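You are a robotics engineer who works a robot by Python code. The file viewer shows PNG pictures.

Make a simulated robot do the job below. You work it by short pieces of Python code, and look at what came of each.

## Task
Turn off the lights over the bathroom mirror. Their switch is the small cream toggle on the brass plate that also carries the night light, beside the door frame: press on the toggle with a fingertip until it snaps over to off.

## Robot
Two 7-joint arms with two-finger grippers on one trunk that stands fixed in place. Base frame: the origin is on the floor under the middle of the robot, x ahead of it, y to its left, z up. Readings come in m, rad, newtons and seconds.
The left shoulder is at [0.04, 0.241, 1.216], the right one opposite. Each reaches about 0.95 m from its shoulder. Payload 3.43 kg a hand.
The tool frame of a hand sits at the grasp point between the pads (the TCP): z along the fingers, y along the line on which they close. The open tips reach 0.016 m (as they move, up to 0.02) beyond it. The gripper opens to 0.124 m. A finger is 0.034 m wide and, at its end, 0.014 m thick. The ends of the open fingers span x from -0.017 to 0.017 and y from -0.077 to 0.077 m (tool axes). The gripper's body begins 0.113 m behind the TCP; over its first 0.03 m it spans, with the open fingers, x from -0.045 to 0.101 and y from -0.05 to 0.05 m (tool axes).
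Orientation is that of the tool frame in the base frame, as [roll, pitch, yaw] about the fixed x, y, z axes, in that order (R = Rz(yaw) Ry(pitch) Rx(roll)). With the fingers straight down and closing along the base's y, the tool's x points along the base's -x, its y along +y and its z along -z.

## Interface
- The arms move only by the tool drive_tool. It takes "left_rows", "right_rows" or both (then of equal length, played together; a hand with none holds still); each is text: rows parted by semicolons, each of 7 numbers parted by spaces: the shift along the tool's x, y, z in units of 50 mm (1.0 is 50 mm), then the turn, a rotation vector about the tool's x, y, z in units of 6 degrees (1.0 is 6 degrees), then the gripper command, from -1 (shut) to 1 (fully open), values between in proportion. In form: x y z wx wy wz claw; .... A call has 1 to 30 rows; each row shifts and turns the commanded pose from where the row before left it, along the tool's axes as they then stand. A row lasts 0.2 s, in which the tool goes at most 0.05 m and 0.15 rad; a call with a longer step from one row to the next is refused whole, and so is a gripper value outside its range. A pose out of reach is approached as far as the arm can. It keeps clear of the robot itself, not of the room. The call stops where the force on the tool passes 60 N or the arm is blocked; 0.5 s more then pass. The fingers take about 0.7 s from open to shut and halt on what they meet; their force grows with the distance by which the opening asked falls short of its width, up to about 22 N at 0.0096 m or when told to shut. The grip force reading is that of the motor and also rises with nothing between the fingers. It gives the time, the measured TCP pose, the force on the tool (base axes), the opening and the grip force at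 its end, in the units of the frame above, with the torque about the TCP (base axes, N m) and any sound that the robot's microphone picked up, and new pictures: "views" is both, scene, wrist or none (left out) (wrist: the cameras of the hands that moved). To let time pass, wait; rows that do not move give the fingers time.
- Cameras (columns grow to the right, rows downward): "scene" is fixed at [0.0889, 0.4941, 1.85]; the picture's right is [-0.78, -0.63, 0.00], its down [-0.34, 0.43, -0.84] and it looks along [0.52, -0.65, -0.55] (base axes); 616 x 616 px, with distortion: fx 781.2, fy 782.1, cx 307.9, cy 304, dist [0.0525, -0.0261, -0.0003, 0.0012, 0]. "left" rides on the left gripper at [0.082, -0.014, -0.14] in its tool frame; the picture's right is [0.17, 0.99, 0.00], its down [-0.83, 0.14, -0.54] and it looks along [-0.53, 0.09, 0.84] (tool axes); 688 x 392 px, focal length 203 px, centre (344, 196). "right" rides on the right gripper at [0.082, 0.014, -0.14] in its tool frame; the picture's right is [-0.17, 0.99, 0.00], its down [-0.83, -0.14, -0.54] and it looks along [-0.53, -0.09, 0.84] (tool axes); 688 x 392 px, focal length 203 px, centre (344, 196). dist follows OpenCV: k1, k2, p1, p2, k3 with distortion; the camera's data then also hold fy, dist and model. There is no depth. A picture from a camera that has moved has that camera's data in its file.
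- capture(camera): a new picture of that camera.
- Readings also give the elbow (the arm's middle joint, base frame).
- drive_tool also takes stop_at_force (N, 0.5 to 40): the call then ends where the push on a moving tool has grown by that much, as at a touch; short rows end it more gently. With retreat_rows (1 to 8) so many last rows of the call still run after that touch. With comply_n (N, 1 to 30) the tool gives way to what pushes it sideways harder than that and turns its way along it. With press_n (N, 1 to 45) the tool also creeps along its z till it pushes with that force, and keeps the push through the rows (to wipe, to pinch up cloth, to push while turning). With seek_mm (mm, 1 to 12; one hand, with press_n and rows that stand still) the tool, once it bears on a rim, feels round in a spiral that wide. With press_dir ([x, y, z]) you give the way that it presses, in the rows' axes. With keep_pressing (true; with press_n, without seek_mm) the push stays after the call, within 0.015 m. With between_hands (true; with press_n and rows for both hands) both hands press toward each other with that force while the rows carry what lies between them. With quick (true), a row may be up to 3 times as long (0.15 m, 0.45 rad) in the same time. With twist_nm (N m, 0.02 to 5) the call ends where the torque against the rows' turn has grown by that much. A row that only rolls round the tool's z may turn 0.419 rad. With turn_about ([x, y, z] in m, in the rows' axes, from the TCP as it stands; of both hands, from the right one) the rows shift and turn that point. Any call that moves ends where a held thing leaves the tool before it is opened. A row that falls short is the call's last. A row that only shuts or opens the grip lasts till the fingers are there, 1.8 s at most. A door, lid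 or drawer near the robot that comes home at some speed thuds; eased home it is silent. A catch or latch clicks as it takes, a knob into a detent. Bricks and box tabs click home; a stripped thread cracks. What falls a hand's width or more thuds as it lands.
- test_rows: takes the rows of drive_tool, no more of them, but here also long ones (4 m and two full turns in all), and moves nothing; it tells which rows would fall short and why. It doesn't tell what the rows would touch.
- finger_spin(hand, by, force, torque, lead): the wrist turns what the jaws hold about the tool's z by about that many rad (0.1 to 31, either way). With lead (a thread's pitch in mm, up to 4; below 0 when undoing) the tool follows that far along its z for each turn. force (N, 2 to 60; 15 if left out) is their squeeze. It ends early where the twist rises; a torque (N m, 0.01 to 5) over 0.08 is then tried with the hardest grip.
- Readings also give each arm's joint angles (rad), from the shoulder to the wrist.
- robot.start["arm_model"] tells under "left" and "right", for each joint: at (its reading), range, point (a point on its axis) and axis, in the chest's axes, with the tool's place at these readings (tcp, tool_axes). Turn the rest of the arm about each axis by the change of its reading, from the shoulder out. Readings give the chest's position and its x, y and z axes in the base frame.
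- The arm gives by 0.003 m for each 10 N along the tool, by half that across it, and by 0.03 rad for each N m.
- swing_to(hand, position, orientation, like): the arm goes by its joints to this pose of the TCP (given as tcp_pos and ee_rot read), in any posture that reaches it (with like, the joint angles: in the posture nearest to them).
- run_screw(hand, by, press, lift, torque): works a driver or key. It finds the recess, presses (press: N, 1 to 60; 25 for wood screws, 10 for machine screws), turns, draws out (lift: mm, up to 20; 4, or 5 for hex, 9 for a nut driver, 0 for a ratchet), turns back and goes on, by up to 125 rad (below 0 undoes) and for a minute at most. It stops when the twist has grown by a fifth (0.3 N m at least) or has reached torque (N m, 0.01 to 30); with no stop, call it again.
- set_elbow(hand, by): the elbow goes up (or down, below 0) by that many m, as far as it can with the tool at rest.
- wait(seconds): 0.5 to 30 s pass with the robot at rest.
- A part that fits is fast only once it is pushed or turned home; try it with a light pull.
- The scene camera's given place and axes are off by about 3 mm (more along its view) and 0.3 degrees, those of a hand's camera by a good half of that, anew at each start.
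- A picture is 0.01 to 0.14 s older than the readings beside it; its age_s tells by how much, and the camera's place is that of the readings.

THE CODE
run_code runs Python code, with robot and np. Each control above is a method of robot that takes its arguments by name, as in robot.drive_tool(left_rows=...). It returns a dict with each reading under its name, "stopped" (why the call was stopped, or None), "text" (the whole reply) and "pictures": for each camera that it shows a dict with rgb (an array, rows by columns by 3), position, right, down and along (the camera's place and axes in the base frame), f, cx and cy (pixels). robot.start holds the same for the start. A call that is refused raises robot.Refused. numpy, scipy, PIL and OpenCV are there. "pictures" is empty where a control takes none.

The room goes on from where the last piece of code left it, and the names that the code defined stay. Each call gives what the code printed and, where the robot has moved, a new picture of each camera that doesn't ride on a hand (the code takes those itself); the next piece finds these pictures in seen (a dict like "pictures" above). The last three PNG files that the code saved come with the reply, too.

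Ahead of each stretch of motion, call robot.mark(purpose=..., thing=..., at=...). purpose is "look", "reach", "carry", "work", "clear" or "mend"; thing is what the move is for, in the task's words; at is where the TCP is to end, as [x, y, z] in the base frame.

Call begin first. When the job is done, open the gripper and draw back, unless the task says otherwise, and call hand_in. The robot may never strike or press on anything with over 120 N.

Request:
begin()

```text
The code runs in /workdir/runs/start0.
t: 0.0
left_tcp_pos: [0.5024, 0.2643, 1.4562]
left_ee_rot: [-3.141, 0.001, -3.001]
left_wrist_force: [-0.1, 0.0, 0.3]
left_ft_torque: [0.02, 0.02, 0.01]
left_grip_width: 0.1242
left_finger_force: 0.0
left_joint angles: [2.644, -0.23, 2.365, 0.782, -0.705, 2.84, 1.639]
left_elbow: [0.2318, 0.179, 1.5234]
right_tcp_pos: [0.3265, -0.0943, 1.456]
right_ee_rot: [3.141, 0.001, -3.0]
right_wrist_force: [0.3, 0.1, 0.8]
right_ft_torque: [0.0, -0.01, 0.01]
right_grip_width: 0.1241
right_finger_force: 0.1
right_joint angles: [2.82, 0.356, -1.918, 1.361, -1.501, 2.573, 2.985]
right_elbow: [0.1623, -0.3424, 1.5481]
chest position: [0.001, 0.0007, 1.2157]
chest axes: [[1.0, 0.0, 0.0], [0.0, 1.0, 0.0], [0.0, 0.0, 1.0]]
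at 0 s; pictures: scene
```

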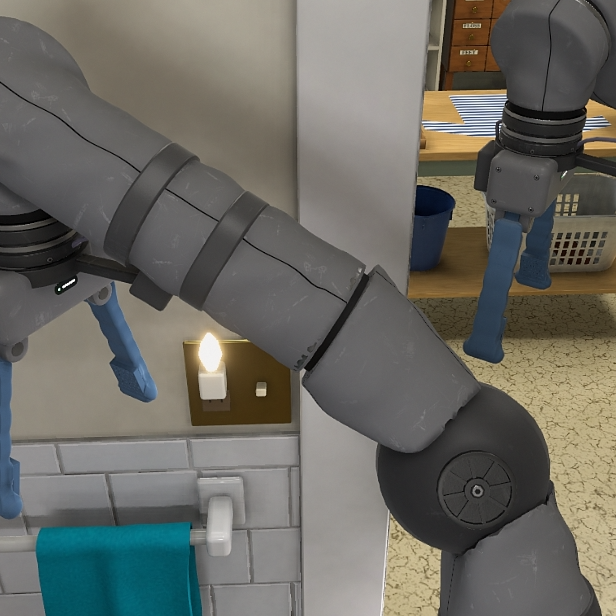

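```python
from PIL import Image
import json
print(robot.start.keys())
print(robot.start["arm_model"])
pics={}
for c in ["scene","left","right"]:
    r=robot.capture(camera=c)
    p=r["pictures"][c]; pics[c]=p
    print(c,{k:v for k,v in p.items() if k!='rgb'})
Image.fromarray(pics['scene']['rgb']).crop((160,310,320,450)).resize((1120,980),Image.BICUBIC).save('s.png')
Image.fromarray(pics['left']['rgb']).resize((1376,784),Image.BICUBIC).save('l.png')
Image.fromarray(pics['right']['rgb']).resize((1376,784),Image.BICUBIC).save('r.png')
```

```text
dict_keys(['stopped', 'text', 't', 'left_tcp_pos', 'left_ee_rot', 'left_wrist_force', 'left_ft_torque', 'left_grip_width', 'left_finger_force', 'left_joint angles', 'left_elbow', 'right_tcp_pos', 'right_ee_rot', 'right_wrist_force', 'right_ft_torque', 'right_grip_width', 'right_finger_force', 'right_joint angles', 'right_elbow', 'chest position', 'chest axes', 'pictures', 'arm_model'])
{'left': {'at': [2.64487, -0.23073, 2.36475, 0.78278, -0.70494, 2.83948, 1.63921], 'range': [[-1.15192, 2.96706], [-0.40143, 2.56563], [-2.56563, 2.56563], [0.03491, 2.51327], [-2.86234, 2.86234], [-2.86234, 2.86234], [-3.00197, 3.00197]], 'point': [[0.04, 0.1684, 0.0], [0.04, 0.2413, 0.0], [0.091, 0.2161, 0.094], [0.2319, 0.1788, 0.3073], [0.3144, 0.1926, 0.3802], [0.501, 0.2648, 0.4857], [0.5011, 0.2648, 0.4307]], 'axis': [[0.0, -1.0, 0.0], [-0.8791, 0.0, 0.4766], [-0.4639, 0.2287, -0.8558], [-0.5386, 0.6942, 0.4775], [-0.8249, -0.3192, -0.4665], [-0.864, -0.0638, 0.4994], [-0.0009, -0.0002, 1.0]], 'slides': [False, False, False, False, False, False, False], 'tcp': [0.5012, 0.2649, 0.2407], 'tool_axes': [[-0.9899, -0.1416, -0.0009], [-0.1416, 0.9899, 0.0001], [0.0009, 0.0002, -1.0]]}, 'right': {'at': [2.82115, 0.3557, -1.91794, 1.36118, -1.50081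, 2.57349, 2.98486], 'range': [[-1.15192, 2.96706], [-0.40143, 2.56563], [-2.56563, 2.56563], [0.03491, 2.51327], [-2.86234, 2.86234], [-2.86234, 2.86234], [-3.00197, 3.00197]], 'point': [[0.04, -0.1683, 0.0], [0.04, -0.2412, 0.0], [0.0724, -0.2795, 0.0978], [0.1615, -0.3413, 0.3322], [0.2186, -0.2735, 0.399], [0.3268, -0.0949, 0.486], [0.3269, -0.0947, 0.431]], 'axis': [[0.0, -1.0, 0.0], [0.9491, 0.0, -0.315], [0.2953, -0.3482, 0.8897], [-0.8552, 0.3189, 0.4087], [0.4782, 0.7897, 0.3843], [0.0144, 0.867, -0.4981], [0.0012, 0.0024, -1.0]], 'slides': [False, False, False, False, False, False, False], 'tcp': [0.3271, -0.0943, 0.241], 'tool_axes': [[-0.9901, -0.1403, -0.0015], [-0.1403, 0.9901, 0.0022], [0.0012, 0.0024, -1.0]]}}
scene {'position': array([0.0889, 0.4941, 1.85  ]), 'right': array([-0.7799, -0.6259,  0.    ]), 'down': array([-0.3415,  0.4255, -0.8381]), 'along': array([ 0.5246, -0.6536, -0.5456]), 'f': 781.2, 'cx': 307.9, 'cy': 304.0, 'fy': 782.1, 'dist': array([ 0.0525, -0.0261, -0.0003,  0.0012,  0.    ]), 'model': 'radial', 'age_s': 0.024}
left {'position': array([0.4221, 0.2389, 1.5975]), 'right': array([-0.3046,  0.9525, -0.001 ]), 'down': array([0.8011, 0.2568, 0.5406]), 'along': array([ 0.5152,  0.1638, -0.8413]), 'f': 203.0, 'cx': 344.0, 'cy': 196.0, 'age_s': 0.013}
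right {'position': array([ 0.2429, -0.0928,  1.5958]), 'right': array([0.0252, 0.9997, 0.0015]), 'down': array([ 0.8408, -0.0221,  0.5409]), 'along': array([ 0.5408, -0.0124, -0.8411]), 'f': 203.0, 'cx': 344.0, 'cy': 196.0, 'age_s': 0.045}
at 0 s; pictures: s.png, l.png, r.png
```

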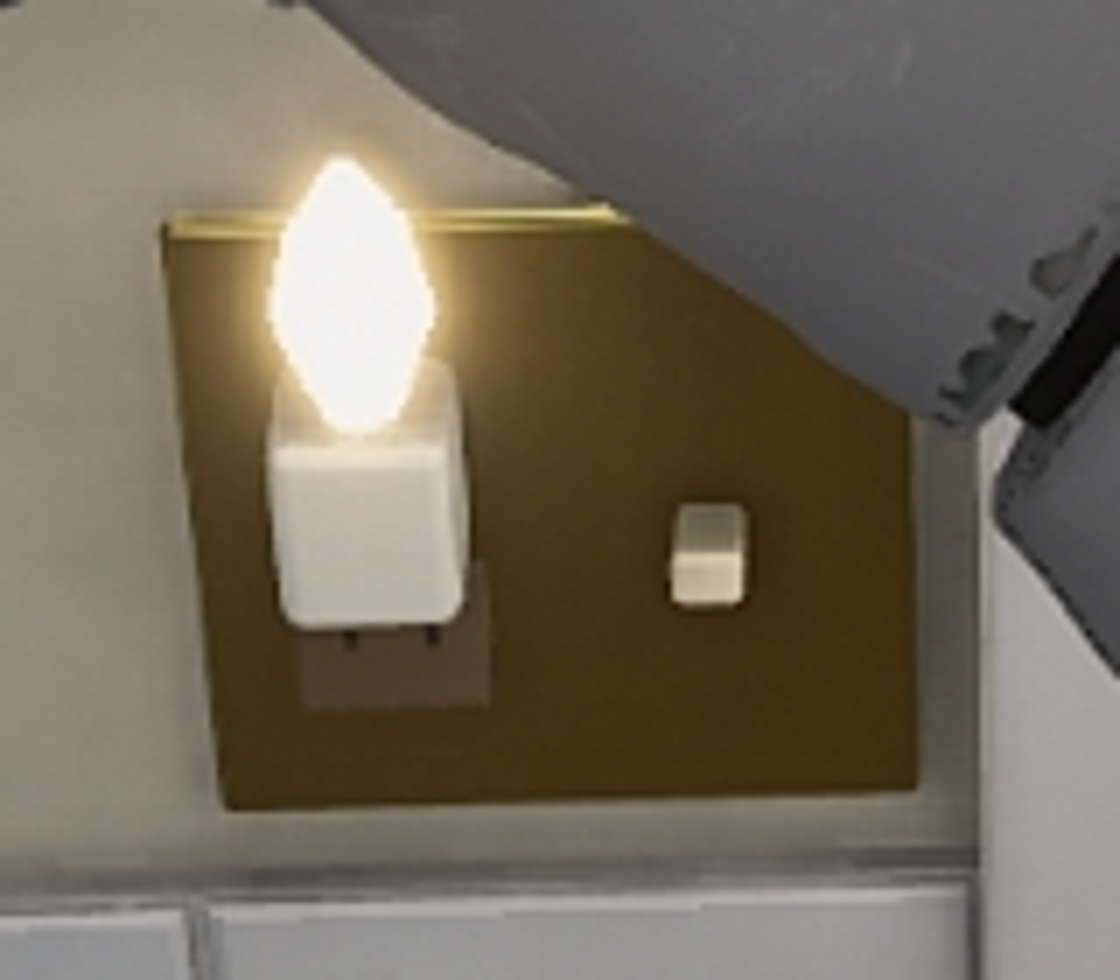

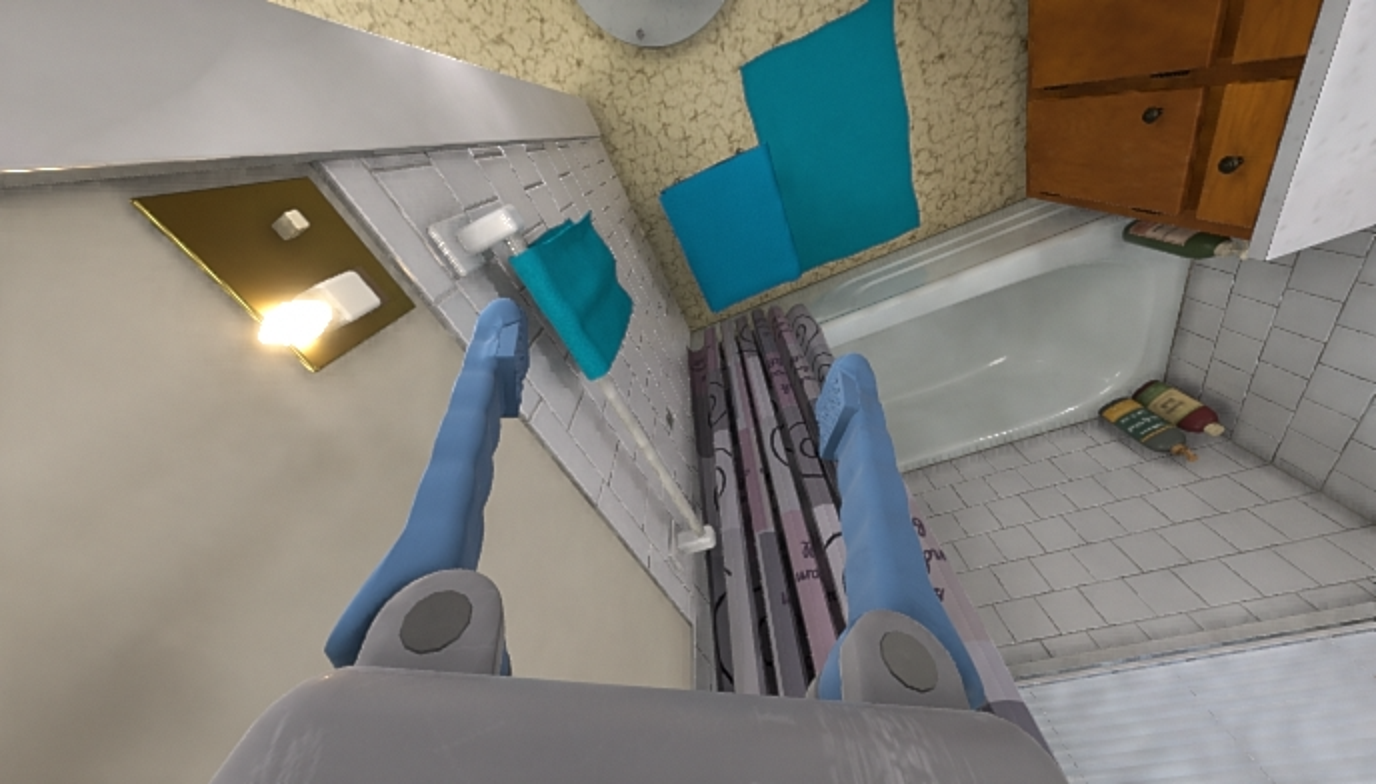

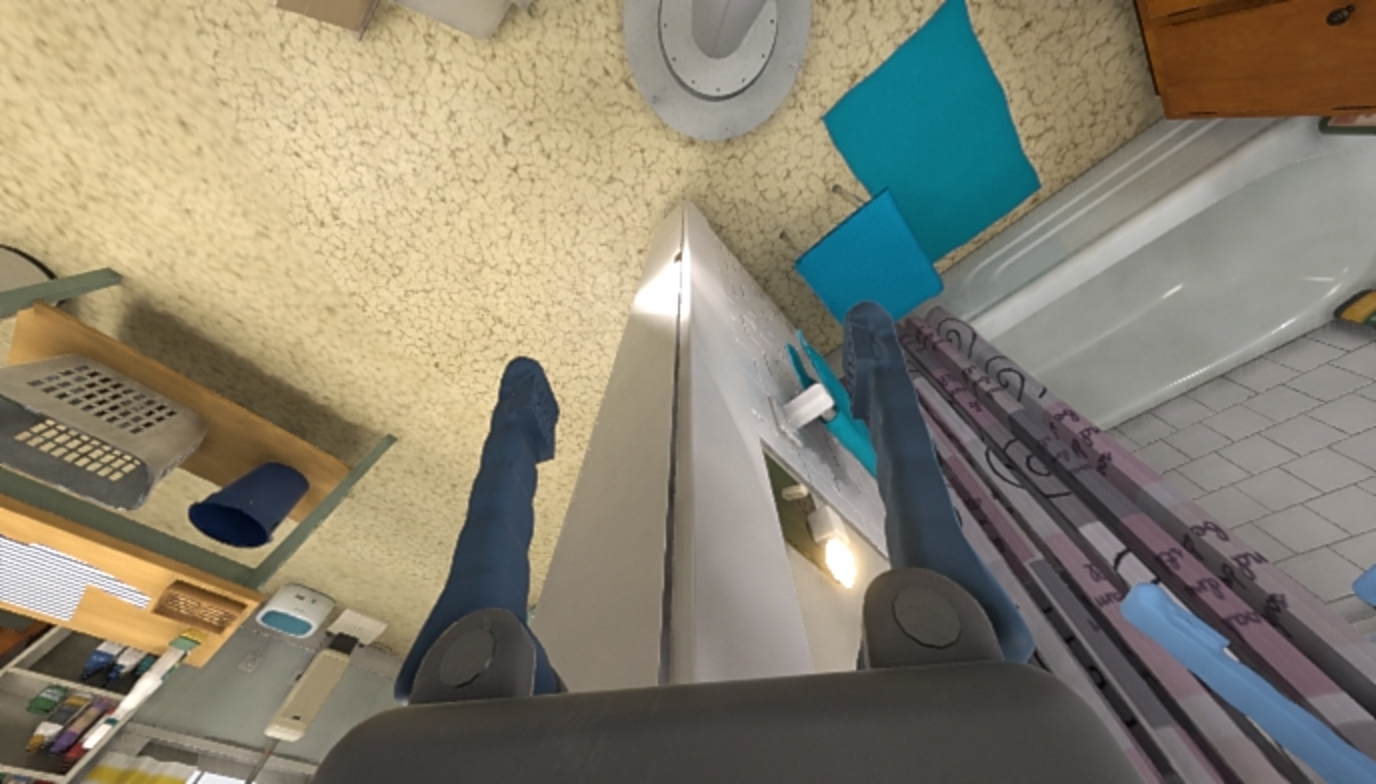

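```python
def crop(p,box,s,name):
    Image.fromarray(p['rgb']).crop(box).resize(((box[2]-box[0])*s,(box[3]-box[1])*s),Image.BICUBIC).save(name)
crop(pics['left'],(55,70,225,200),7,'l.png')
crop(pics['right'],(365,205,455,305),10,'r.png')
crop(pics['scene'],(240,365,290,415),20,'s.png')
```

```text
at 0 s; pictures: l.png, r.png, s.png
```

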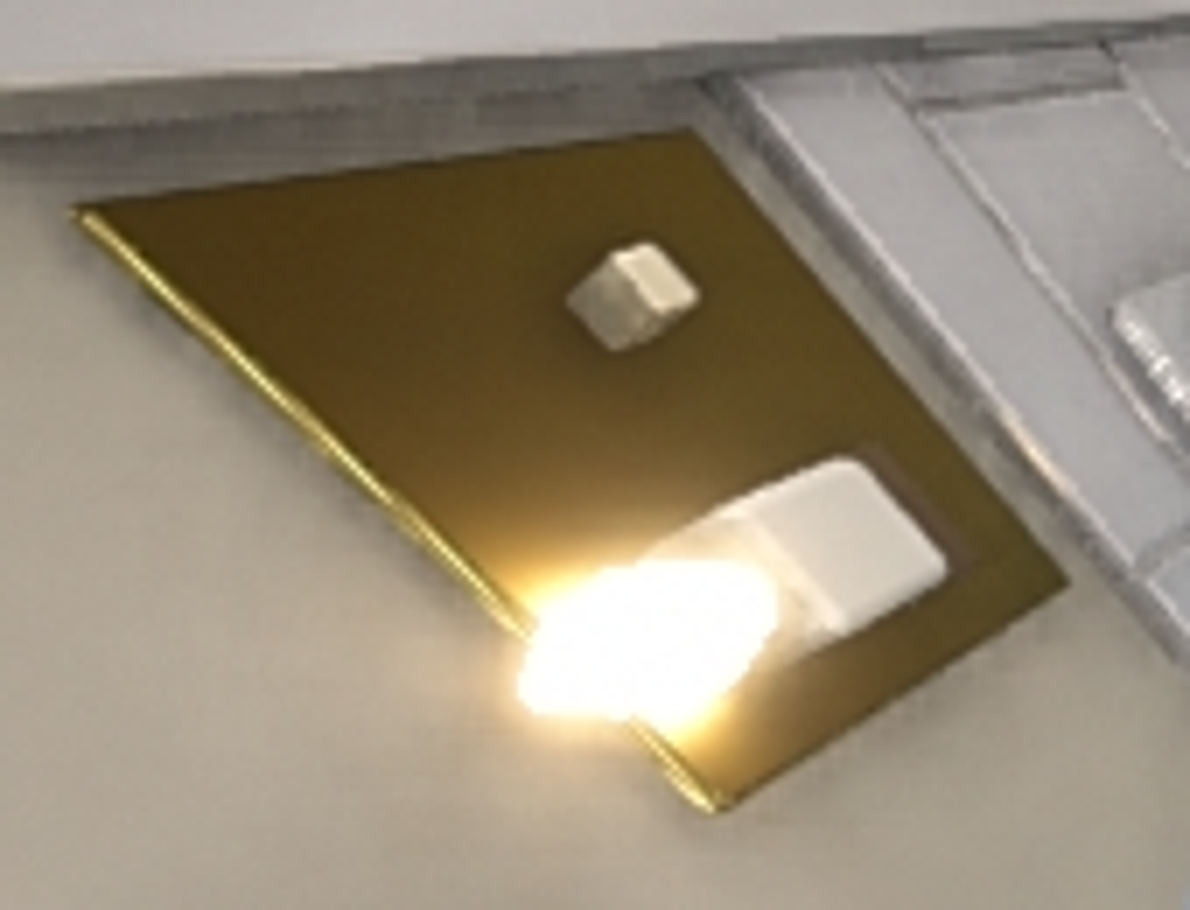

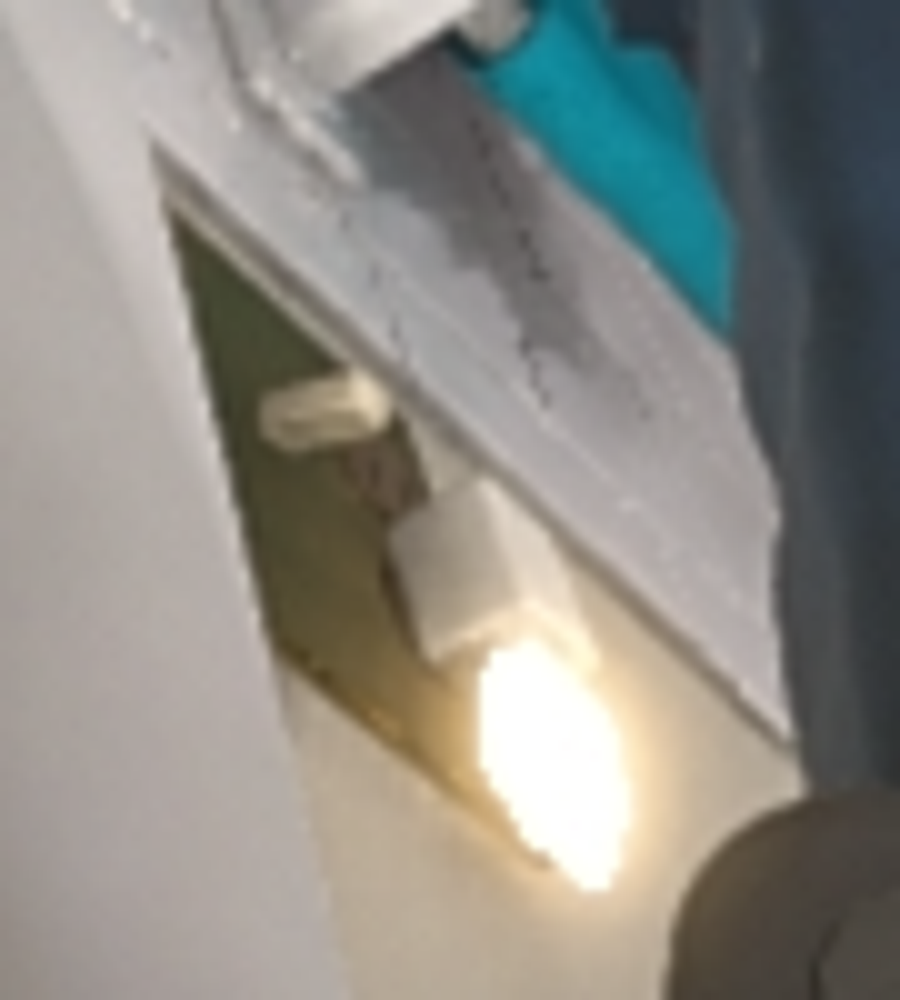

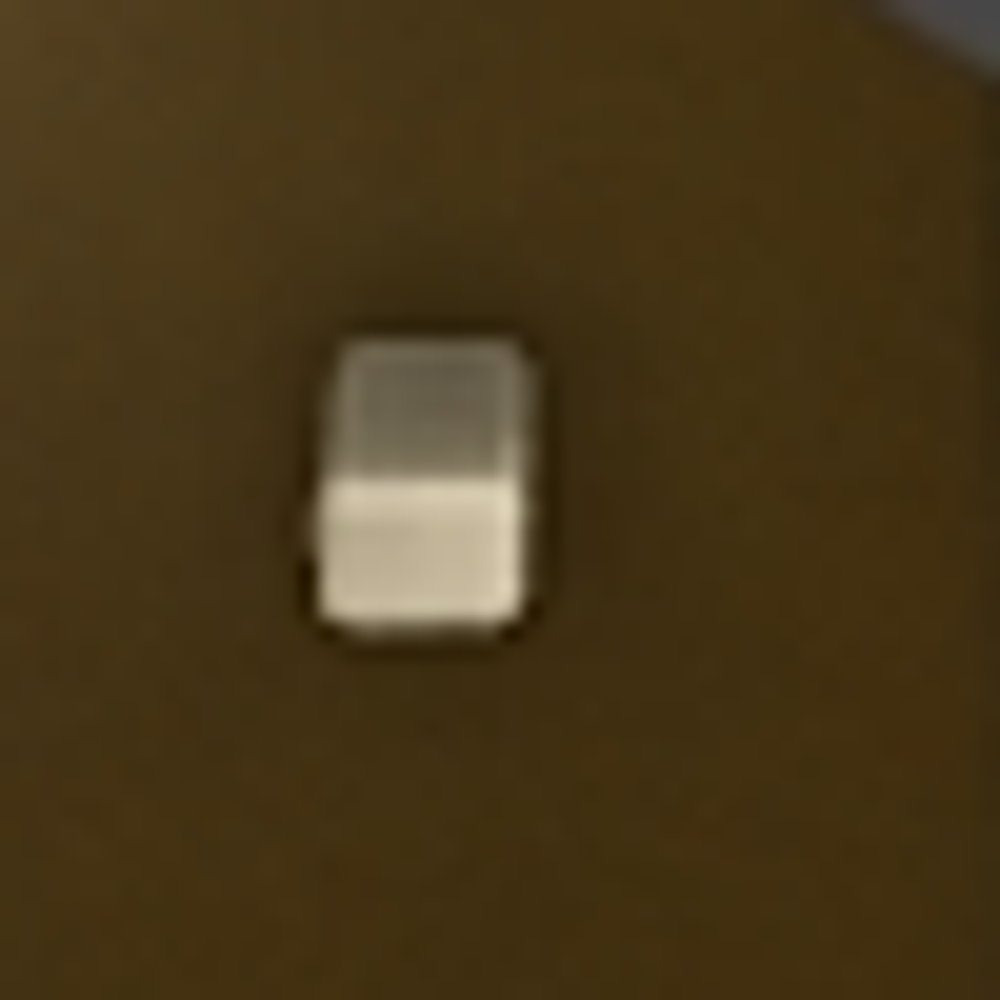

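```python
import cv2
def ray(p,u,v):
    if 'dist' in p:
        K=np.array([[p['f'],0,p['cx']],[0,p['fy'],p['cy']],[0,0,1]])
        x,y=cv2.undistortPoints(np.array([[[u,v]]],float),K,np.array(p['dist'])).ravel()
    else:
        x,y=(u-p['cx'])/p['f'],(v-p['cy'])/p['f']
    d=np.array(p['along'])+x*np.array(p['right'])+y*np.array(p['down'])
    return np.array(p['position']),d/np.linalg.norm(d)
def proj(p,X):
    d=np.array(X)-p['position']; z=d@p['along']; x=d@p['right']/z; y=d@p['down']/z
    if 'dist' in p:
        k1,k2,p1,p2,k3=p['dist']; r2=x*x+y*y; k=1+k1*r2+k2*r2*r2
        x,y=x*k+2*p1*x*y+p2*(r2+2*x*x), y*k+p1*(r2+2*y*y)+2*p2*x*y
        return np.array([p['cx']+p['f']*x,p['cy']+p['fy']*y])
    return np.array([p['cx']+p['f']*x,p['cy']+p['f']*y])
def tri(rs):
    A=np.zeros((3,3));b=np.zeros(3)
    for o,d in rs:
        M=np.eye(3)-np.outer(d,d);A+=M;b+=M@o
    X=np.linalg.solve(A,b)
    return X,[round(1000*np.linalg.norm(np.cross(X-o,d)),1) for o,d in rs]
off=-0.5
S7=lambda x,y: ray(pics['scene'],160+x/7+off,310+y/7+off)
S20=lambda x,y: ray(pics['scene'],240+x/20+off,365+y/20+off)
L7=lambda x,y: ray(pics['left'],55+x/7+off,70+y/7+off)
R10=lambda x,y: ray(pics['right'],365+x/10+off,205+y/10+off)
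np.set_printoptions(precision=4,suppress=True)
for off in (-0.5,0):
  pts={
  'plTL':[S7(165,238),L7(728,803)],
  'plBL':[S7(226,809),L7(1069,581)],
  'plBR':[S7(917,787),L7(692,128)],
  'tipc':[S20(421,552),L7(660,277),R10(370,395)],
  'tipc2':[S20(421,552),L7(660,277)],
  'tipTL':[S20(320,478),L7(664,317)],
  'tipTR':[S20(525,478),L7(617,255)],
  'tipBL':[S20(320,630),L7(703,297)],
  'tipBR':[S20(522,630),L7(655,238)],
  'baseTL':[S20(338,340),L7(612,354)],
  'baseTR':[S20(530,340),L7(564,298)],
  'bulbtop':[S7(342,158),L7(522,700),R10(598,888)],
  'nlBL':[S7(283,630),L7(953,572)],
  'nlBR':[S7(462,625),L7(853,450)],
  }
  P={}
  for k,v in pts.items():
    X,e=tri(v);P[k]=X;print(k,X,e)
  u=P['plBL']-P['plBR'];print(u,np.linalg.norm(u),np.degrees(np.arctan2(u[1],u[0])))
```

```text
plTL [0.6631 0.0084 1.3161] [np.float64(1.9), np.float64(1.9)]
plBL [0.6437 0.0252 1.2121] [np.float64(1.2), np.float64(1.2)]
plBR [ 0.5454 -0.0441  1.2255] [np.float64(2.4), np.float64(2.4)]
tipc [0.5426 0.0124 1.3106] [np.float64(3.4), np.float64(4.4), np.float64(1.3)]
tipc2 [ 0.5542 -0.0034  1.2926] [np.float64(2.3), np.float64(2.3)]
tipTL [ 0.5618 -0.0033  1.2939] [np.float64(2.1), np.float64(2.1)]
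tipTR [ 0.5505 -0.0078  1.2968] [np.float64(2.0), np.float64(2.0)]
tipBL [0.5577 0.001  1.2882] [np.float64(2.6), np.float64(2.6)]
tipBR [ 0.5476 -0.0046  1.2901] [np.float64(2.6), np.float64(2.6)]
baseTL [ 0.5772 -0.0218  1.2849] [np.float64(2.5), np.float64(2.5)]
baseTR [ 0.5666 -0.0266  1.2875] [np.float64(2.6), np.float64(2.6)]
bulbtop [0.5864 0.0407 1.3869] [np.float64(3.9), np.float64(4.5), np.float64(0.7)]
nlBL [0.6147 0.0335 1.2731] [np.float64(1.5), np.float64(1.5)]
nlBR [0.5862 0.0204 1.281 ] [np.float64(1.9), np.float64(1.9)]
[ 0.0983  0.0693 -0.0134] 0.12099781371030376 35.17567522823944
plTL [0.6725 0.0002 1.3062] [np.float64(1.5), np.float64(1.5)]
plBL [0.6469 0.0228 1.2074] [np.float64(0.4), np.float64(0.4)]
plBR [ 0.5474 -0.047   1.2213] [np.float64(2.2), np.float64(2.2)]
tipc [0.5424 0.0131 1.3112] [np.float64(4.2), np.float64(4.6), np.float64(1.2)]
tipc2 [ 0.5565 -0.0065  1.2885] [np.float64(2.1), np.float64(2.1)]
tipTL [ 0.5643 -0.0066  1.2896] [np.float64(1.9), np.float64(1.9)]
tipTR [ 0.5527 -0.0108  1.2927] [np.float64(1.8), np.float64(1.8)]
tipBL [ 0.5601 -0.0021  1.284 ] [np.float64(2.3), np.float64(2.3)]
tipBR [ 0.5497 -0.0075  1.2861] [np.float64(2.4), np.float64(2.4)]
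baseTL [ 0.5803 -0.0256  1.28  ] [np.float64(2.3), np.float64(2.3)]
baseTR [ 0.5693 -0.0302  1.2829] [np.float64(2.5), np.float64(2.5)]
bulbtop [0.5861 0.0413 1.3874] [np.float64(4.7), np.float64(4.6), np.float64(0.5)]
nlBL [0.6181 0.0305 1.2682] [np.float64(1.0), np.float64(1.0)]
nlBR [0.5892 0.0173 1.2763] [np.float64(1.5), np.float64(1.5)]
[ 0.0995  0.0698 -0.0139] 0.12234656421356584 35.043118646487564
at 0 s; pictures: none, as the robot has not moved
```

```python
from scipy.optimize import least_squares
from scipy.spatial.transform import Rotation as Rot
off=-0.5
s7=lambda x,y:('scene',np.array([160+x/7+off,310+y/7+off]))
s20=lambda x,y:('scene',np.array([240+x/20+off,365+y/20+off]))
s1=lambda x,y:('scene',np.array([x+off,y+off]))
l7=lambda x,y:('left',np.array([55+x/7+off,70+y/7+off]))
l2=lambda x,y:('left',np.array([x/2+off,y/2+off]))
r2=lambda x,y:('right',np.array([x/2+off,y/2+off]))
r10=lambda x,y:('right',np.array([365+x/10+off,205+y/10+off]))
def T2(*obs): return tri([ray(pics[c],*uv) for c,uv in obs])
print('tip',T2(l7(660,277),r10(370,395)))
print('tipTR',T2(l7(617,255),r10(352,385)))
print('tipTL',T2(l7(664,317),r10(385,428)))
print('baseTR',T2(l7(564,298),r10(260,418)))
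print('baseTL',T2(l7(612,354),r10(292,452)))
print('plTL',T2(l7(722,806),r10(548,868)))
print('bulb',T2(l7(522,700),r10(598,888)))
print('frame foot',T2(l2(585,98),r2(690,200)))
print('rug',T2(l2(741,69),r2(823,119)))
print('rug',T2(l2(919,224),r2(1041,187)))
print('rug',T2(l2(661,192),r2(795,266)))
crop(pics['left'],(140,30,380,330),4,'l.png')
crop(pics['right'],(255,90,455,350),4,'r.png')
crop(pics['scene'],(0,310,420,616),3,'s.png')
```

```text
tip (array([0.543 , 0.0122, 1.3128]), [np.float64(2.7), np.float64(2.7)])
tipTR (array([0.5396, 0.0076, 1.3145]), [np.float64(3.6), np.float64(3.6)])
tipTL (array([0.5486, 0.0149, 1.3166]), [np.float64(3.0), np.float64(3.0)])
baseTR (array([ 0.5534, -0.0078,  1.3095]), [np.float64(3.4), np.float64(3.4)])
baseTL (array([ 0.5618, -0.0006,  1.3106]), [np.float64(3.1), np.float64(3.1)])
plTL (array([0.6215, 0.0456, 1.363 ]), [np.float64(2.1), np.float64(2.1)])
bulb (array([0.5871, 0.0403, 1.3888]), [np.float64(2.5), np.float64(2.5)])
frame foot (array([ 0.4372, -0.0913,  0.074 ]), [np.float64(1.5), np.float64(1.5)])
rug (array([0.22  , 0.3391, 0.0276]), [np.float64(1.0), np.float64(1.0)])
rug (array([0.4332, 1.1035, 0.0538]), [np.float64(2.5), np.float64(2.5)])
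rug (array([0.573 , 0.2068, 0.4159]), [np.float64(2.4), np.float64(2.4)])
at 0 s; pictures: l.png, r.png, s.png
```

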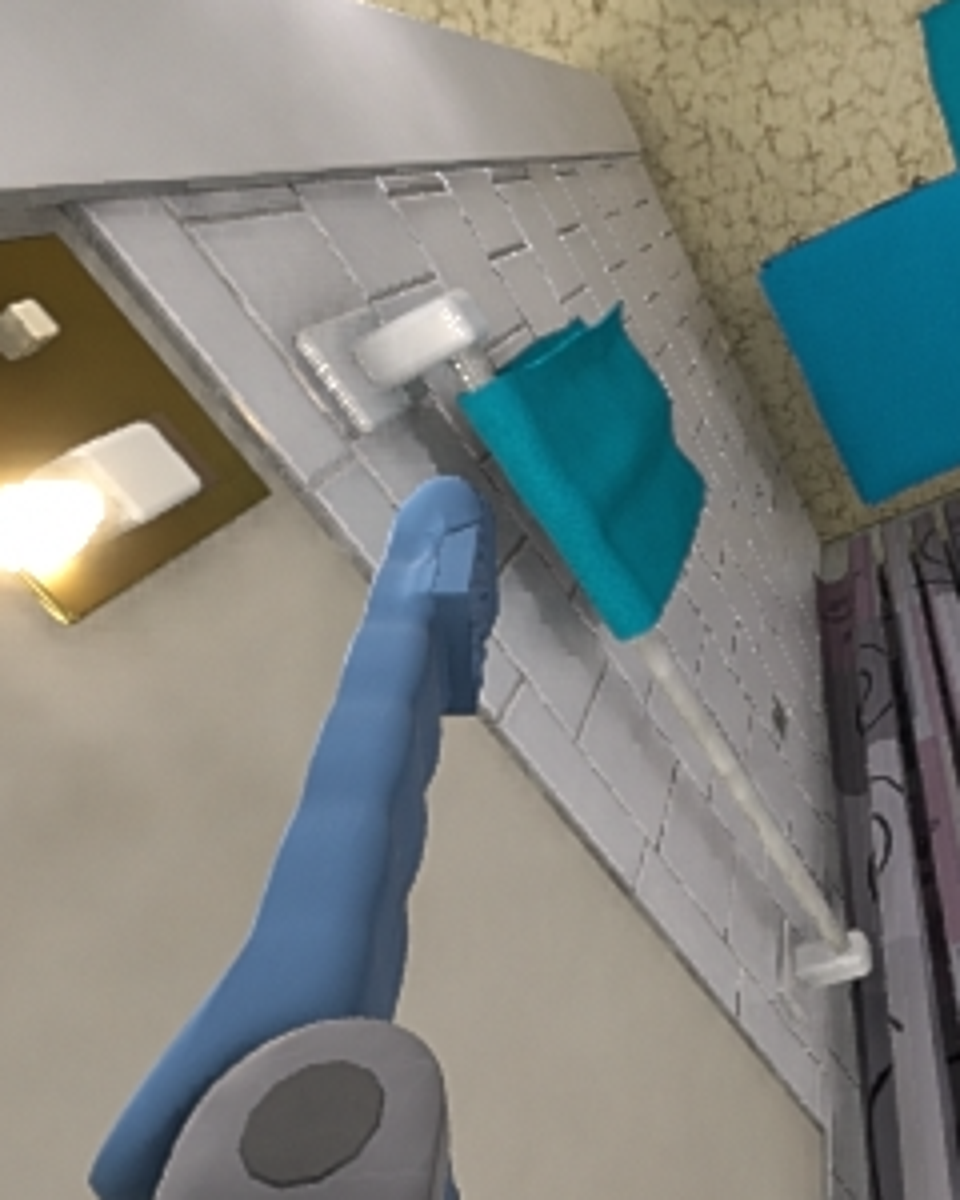

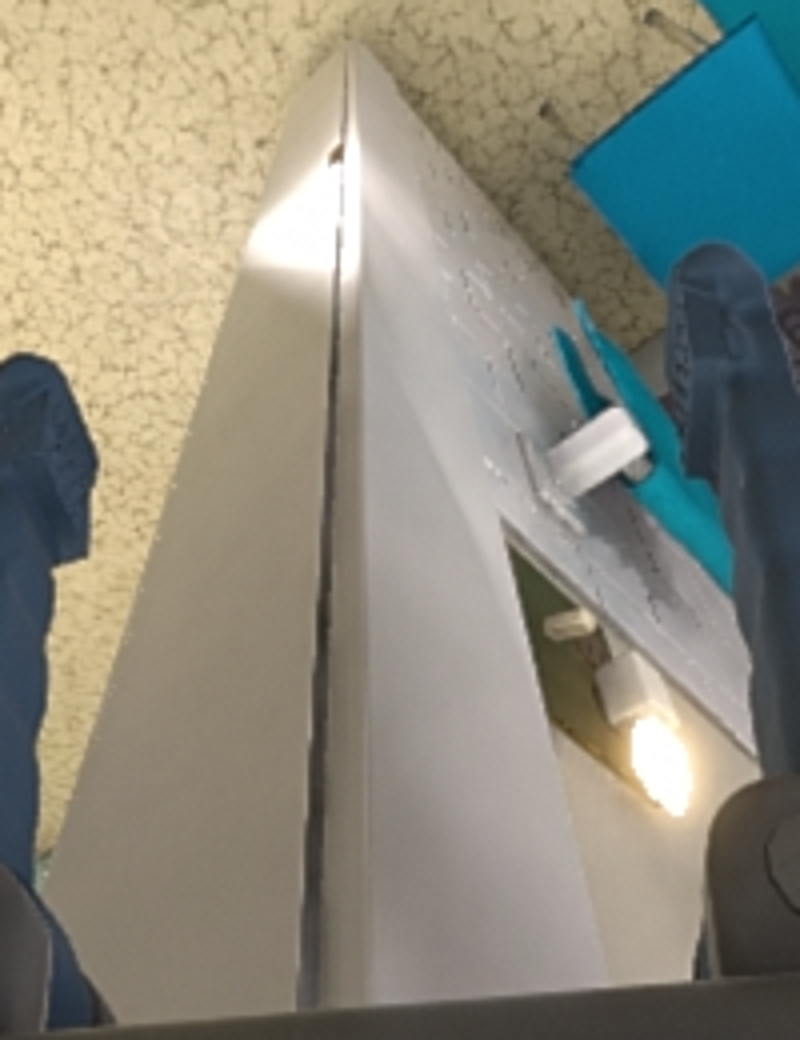

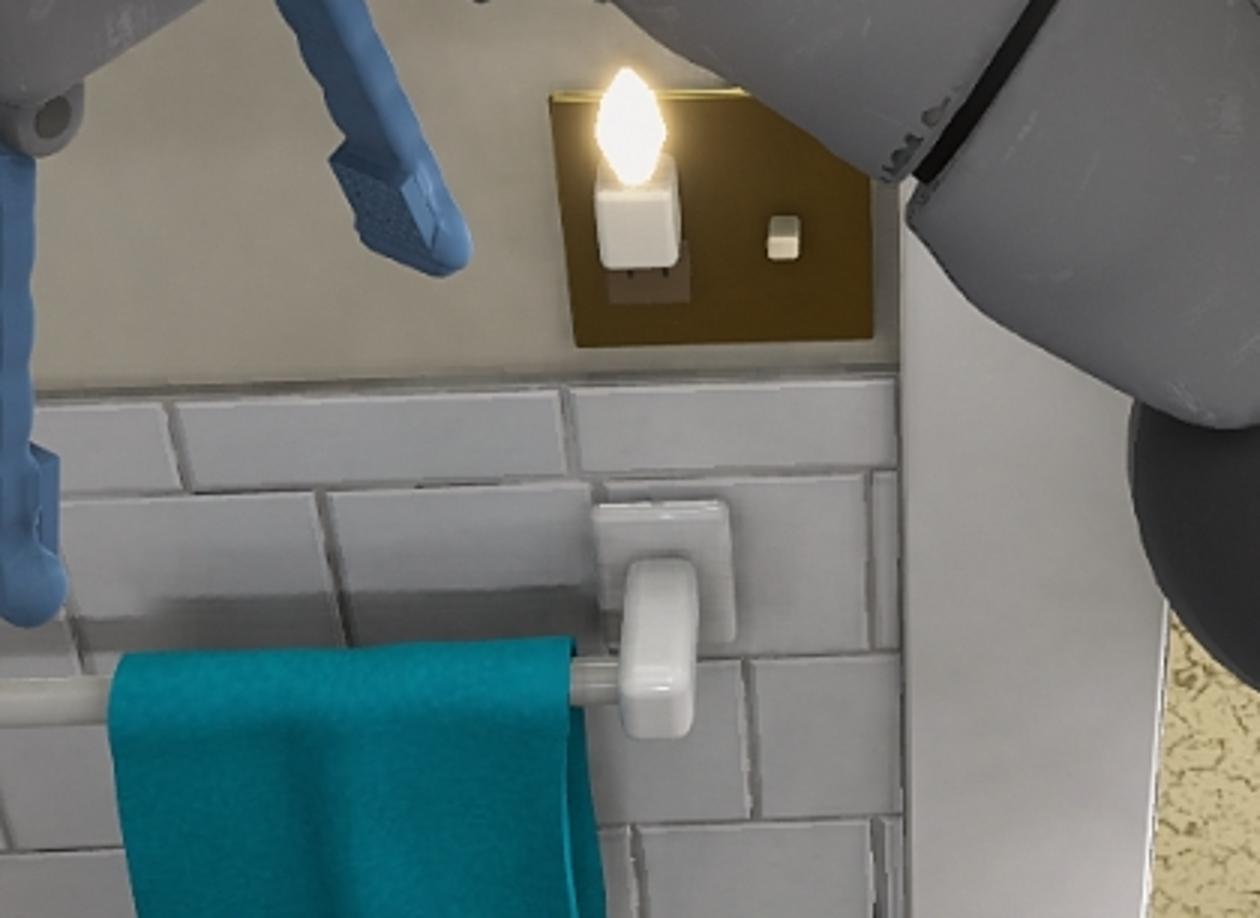

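```python
l4=lambda x,y:('left',np.array([140+x/4+off,30+y/4+off]))
r4=lambda x,y:('right',np.array([255+x/4+off,90+y/4+off]))
s3=lambda x,y:('scene',np.array([x/3+off,310+y/3+off]))
def pert(p,d):
    q=dict(p);R=Rot.from_rotvec(d[3:]).as_matrix()
    q['position']=np.array(p['position'])+d[:3]
    for k in('right','down','along'):q[k]=R@np.array(p[k])
    return q
Z=np.array([0,0,1.])
names=['th','cx','cy','cz','hw','hh','ts','tz','ang','L','w','t','tile_n','tile_z','fs','fn','fs2','bs','bn','bz']
x0=np.array([0.66,0.57,0.01,1.3,0.06,0.06,-0.025,0,0.45,0.02,0.01,0.009,0,-0.07,-0.07,0.015,-0.18,0.025,0.02,0.08])
def model(x):
    m=dict(zip(names,x));u=np.array([np.cos(m['th']),np.sin(m['th']),0]);n=np.array([-u[1],u[0],0]);C=x[1:4]
    W=lambda s,d,z:C+s*u+d*n+z*Z
    a=n*np.cos(m['ang'])+Z*np.sin(m['ang']);b=-n*np.sin(m['ang'])+Z*np.cos(m['ang'])
    B=W(m['ts'],0,m['tz']);T=B+a*m['L']
    Q=dict(plTL=W(m['hw'],0,m['hh']),plTR=W(-m['hw'],0,m['hh']),plBL=W(m['hw'],0,-m['hh']),plBR=W(-m['hw'],0,-m['hh']),tipc=T,B=B,bulb=W(m['bs'],m['bn'],m['bz']))
    for k,i,j in(('TL',1,1),('TR',-1,1),('BL',1,-1),('BR',-1,-1)):
        Q['tip'+k]=T+u*i*m['w']/2+b*j*m['t']/2
        Q['base'+k]=B+u*i*m['w']/2+Z*j*m['t']/2/np.cos(m['ang'])
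    Ls=dict(tile=(W(0,m['tile_n'],m['tile_z']),u),frame=(W(m['fs'],m['fn'],0),Z),frame2=(W(m['fs2'],m['fn'],0),Z),plB=(Q['plBL'],u),plT=(Q['plTL'],u),plR=(Q['plBR'],Z))
    return m,u,n,Q,Ls
obsP=[('plTL',s7(165,238)),('plTL',l7(728,803)),('plTL',r10(550,866)),('plTR',l7(85,205)),
('plBL',s7(226,809)),('plBL',l7(1069,581)),('plBR',s7(917,787)),('plBR',l7(692,128)),
('tipc',s20(421,552)),('tipc',l7(660,277)),('tipc',r10(370,395)),
('tipTL',s20(320,478)),('tipTL',l7(664,317)),('tipTL',r10(385,428)),
('tipTR',s20(525,478)),('tipTR',l7(617,255)),('tipTR',r10(355,395)),
('tipBL',s20(320,630)),('tipBL',l7(703,297)),('tipBR',s20(522,630)),('tipBR',l7(655,238)),('tipBR',r10(355,368)),
('baseTL',s20(338,340)),('baseTL',l7(612,354)),('baseTL',r10(292,452)),
('baseTR',s20(530,340)),('baseTR',l7(564,298)),('baseTR',r10(262,430)),('baseBR',r10(258,398)),
('bulb',s7(342,158)),('bulb',l7(522,700)),('bulb',r10(598,888))]
obsL=[('tile',s3(40,403)),('tile',s3(893,377)),('tile',l4(80,207)),('tile',l4(825,1125)),('tile',l4(300,470)),('tile',r4(503,513)),('tile',r4(755,753)),
('frame',s1(297,5)),('frame',s3(902,300)),('frame',s3(903,900)),('frame',l4(0,190)),('frame',l4(638,153)),('frame',r4(503,515)),('frame',r4(607,980)),
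('frame2',s1(429,5)),('frame2',s3(1165,610)),('frame2',s3(1142,900)),('frame2',l4(360,2)),('frame2',l4(608,76)),('frame2',r4(372,1000)),('frame2',r4(362,300)),
('plB',r10(172,207)),('plB',r10(340,362)),('plT',r10(280,652)),('plT',r10(450,785)),('plT',s7(620,222)),('plR',s7(910,420))]
cams=['scene','left','right'];sig={'scene':[.003]*3+[.005]*3,'left':[.002]*3+[.004]*3,'right':[.002]*3+[.004]*3}
def res(y):
    m,u,n,Q,Ls=model(y[:len(x0)]);r=[];cp={}
    for i,c in enumerate(cams):
        d=y[len(x0)+6*i:len(x0)+6*i+6];cp[c]=pert(pics[c],d);r+=list(d/np.array(sig[c]))
    for k,(c,uv) in obsP: r+=list((proj(cp[c],Q[k])-uv)/0.6)
    for k,(c,uv) in obsL:
        o,d=Ls[k];ro,rd=ray(cp[c],*uv);nn=np.cross(o-ro,d);nn/=np.linalg.norm(nn);r.append(rd@nn*cp[c]['f']/0.7)
    return np.array(r)
sol=least_squares(res,np.r_[x0,np.zeros(18)],x_scale=0.01,loss='soft_l1')
cov=np.linalg.inv(sol.jac.T@sol.jac)
m,u,n,Q,Ls=model(sol.x[:len(x0)])
for i,k in enumerate(names):print(k,round(m[k],4),'+-',round(np.sqrt(cov[i,i]),4))
print(sol.x[len(x0):].reshape(3,6));print(np.round(sol.fun,1));print(Q,u,n)
```

```text
th 0.7188 +- 0.0043
cx 0.5785 +- 0.003
cy 0.0104 +- 0.0024
cz 1.3046 +- 0.0034
hw 0.0563 +- 0.0005
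hh 0.0576 +- 0.0006
ts -0.0247 +- 0.0004
tz -0.0015 +- 0.0006
ang 0.3316 +- 0.0309
L 0.0254 +- 0.0015
w 0.0108 +- 0.0004
t 0.0079 +- 0.0005
tile_n 0.0029 +- 0.0026
tile_z -0.0756 +- 0.0028
fs -0.0671 +- 0.0007
fn 0.0121 +- 0.0016
fs2 -0.1754 +- 0.0012
bs 0.0268 +- 0.0006
bn 0.016 +- 0.0016
bz 0.0826 +- 0.0015
[[ 0.0024 -0.0006  0.0008 -0.0027 -0.0021  0.001 ]
 [-0.0015  0.0015 -0.0012  0.0029 -0.0007 -0.0011]
 [ 0.0004 -0.0011  0.0007 -0.0016 -0.0015 -0.0002]]
[ 0.8 -0.2  0.3 -0.5 -0.4  0.2 -0.8  0.7 -0.6  0.7 -0.2 -0.3  0.2 -0.5
  0.4 -0.4 -0.4 -0.   0.5 -0.8  0.1  0.   1.9 -0.1 -0.1 -1.1  0.3 -0.6
  0.7  0.2 -0.7 -0.   0.1 -0.   0.1  0.5 -0.1  0.1  0.1  0.7  0.1  1.1
 -0.1 -1.1 -0.   0.5 -0.4  0.7 -1.2 -0.  -0.2  1.2  0.4  0.   0.5  0.4
  0.2 -0.4  0.1  1.   0.2 -0.  -0.5  0.1  0.2 -0.1 -1.7  0.5 -0.3 -0.3
 -0.4  0.4 -1.9 -0.4 -2.5 -0.2  0.3 -0.6  0.6 -0.3 -0.1  0.3  0.2  0.
  0.3 -0.3 -1.3  0.1  0.3 -0.2  0.8 -0.9  0.3  0.  -0.7  0.6  0.1  0.2
 -0.3 -0.3  0.4 -0.2  0.3  0.6  0.5  1.7  1.1  0.3  0.4]
{'plTL': array([0.6209, 0.0475, 1.3622]), 'plTR': array([ 0.5361, -0.0267,  1.3622]), 'plBL': array([0.6209, 0.0475, 1.2469]), 'plBR': array([ 0.5361, -0.0267,  1.2469]), 'tipc': array([0.544 , 0.0122, 1.3113]), 'B': array([ 0.5599, -0.0059,  1.303 ]), 'bulb': array([0.5881, 0.0401, 1.3872]), 'tipTL': array([0.5489, 0.0148, 1.3151]), 'baseTL': array([ 0.5639, -0.0023,  1.3072]), 'tipTR': array([0.5408, 0.0077, 1.3151]), 'baseTR': array([ 0.5558, -0.0095,  1.3072]), 'tipBL': array([0.5472, 0.0167, 1.3076]), 'baseBL': array([ 0.5639, -0.0023,  1.2988]), 'tipBR': array([0.5391, 0.0096, 1.3076]), 'baseBR': array([ 0.5558, -0.0095,  1.2988])} [0.7526 0.6585 0.    ] [-0.6585  0.7526  0.    ]
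at 0 s; pictures: none, as the robot has not moved
```

```python
C=sol.x[1:4].copy(); B=Q['B'].copy()
def Wb(s,d,z): return B+s*u+d*n+z*Z      # about the toggle's foot
def toW(X): X=np.array(X)-B; return np.array([X@u,X@n,X[2]])
def Rtool(phi):
    phi=np.radians(phi); return np.c_[-u,n*np.cos(phi)-Z*np.sin(phi),-n*np.sin(phi)-Z*np.cos(phi)]
def pose(r): return np.array(r['left_tcp_pos']),Rot.from_euler('xyz',r['left_ee_rot']).as_matrix()
def rows(p0,R0,ps,Rs,gs):
    out=[]
    for p,R,g in zip(ps,Rs,gs):
        d=R0.T@(p-p0)/0.05; w=Rot.from_matrix(R0.T@R).as_rotvec()/np.radians(6)
        out.append(' '.join('%.4f'%v for v in [*d,*w,g])); p0,R0=p,R
    return '; '.join(out)
def prof(N,a=3):
    v=np.array([min(i+1,a,N-i) for i in range(N)],float); return np.cumsum(v)/v.sum()
def line(p0,R0,p1,R1,N,gs,a=3):
    w=Rot.from_matrix(R0.T@R1).as_rotvec(); f=prof(N,a)
    return rows(p0,R0,[p0+(p1-p0)*t for t in f],[R0@Rot.from_rotvec(w*t).as_matrix() for t in f],gs)
p0,R0=pose(robot.start)
print(toW(p0),toW(robot.start['right_tcp_pos']))
for phi in (55,65,75):
    R1=Rtool(phi); p1=Wb(0,0.052,0.048)
    N=12
    gs=np.clip(np.linspace(0.7,-2.2,N),-1,1)
    rw=line(p0,R0,p1,R1,N,gs)
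    rw2=rw+'; '+rows(p1,R1,[Wb(0,0.026,0.035),Wb(0,0.026,0.008)],[R1,R1],[-1,-1])
    t=robot.test_rows(left_rows=rw2); print(phi,np.linalg.norm(Rot.from_matrix(R0.T@R1).as_rotvec()),t['text'])
crop(pics['scene'],(440,190,580,380),6,'s.png')
```

```text
[0.1347 0.2412 0.1532] [-0.2338  0.0871  0.153 ]
55 1.1081158522186836 left hand would fall short: row 5, 6, 7, 8, 9, 10, 11, 12, 13 (row 5: the arm would meet the robot's body; short by 0.024 m and 0.105 rad; another posture of the arm reaches the last pose)
65 1.2579887909504912 left hand would fall short: row 5, 6, 7, 8, 9, 10, 11, 12, 13 (row 5: the arm would meet the robot's body; short by 0.015 m and 0.07 rad; another posture of the arm reaches the last pose)
75 1.412846313742964 left hand would fall short: row 5, 6, 7, 8, 9, 10, 11, 12, 13 (row 5: the arm would meet the robot's body; short by 0.009 m and 0.052 rad; another posture of the arm reaches the last pose)
at 0 s; pictures: scene, s.png
```

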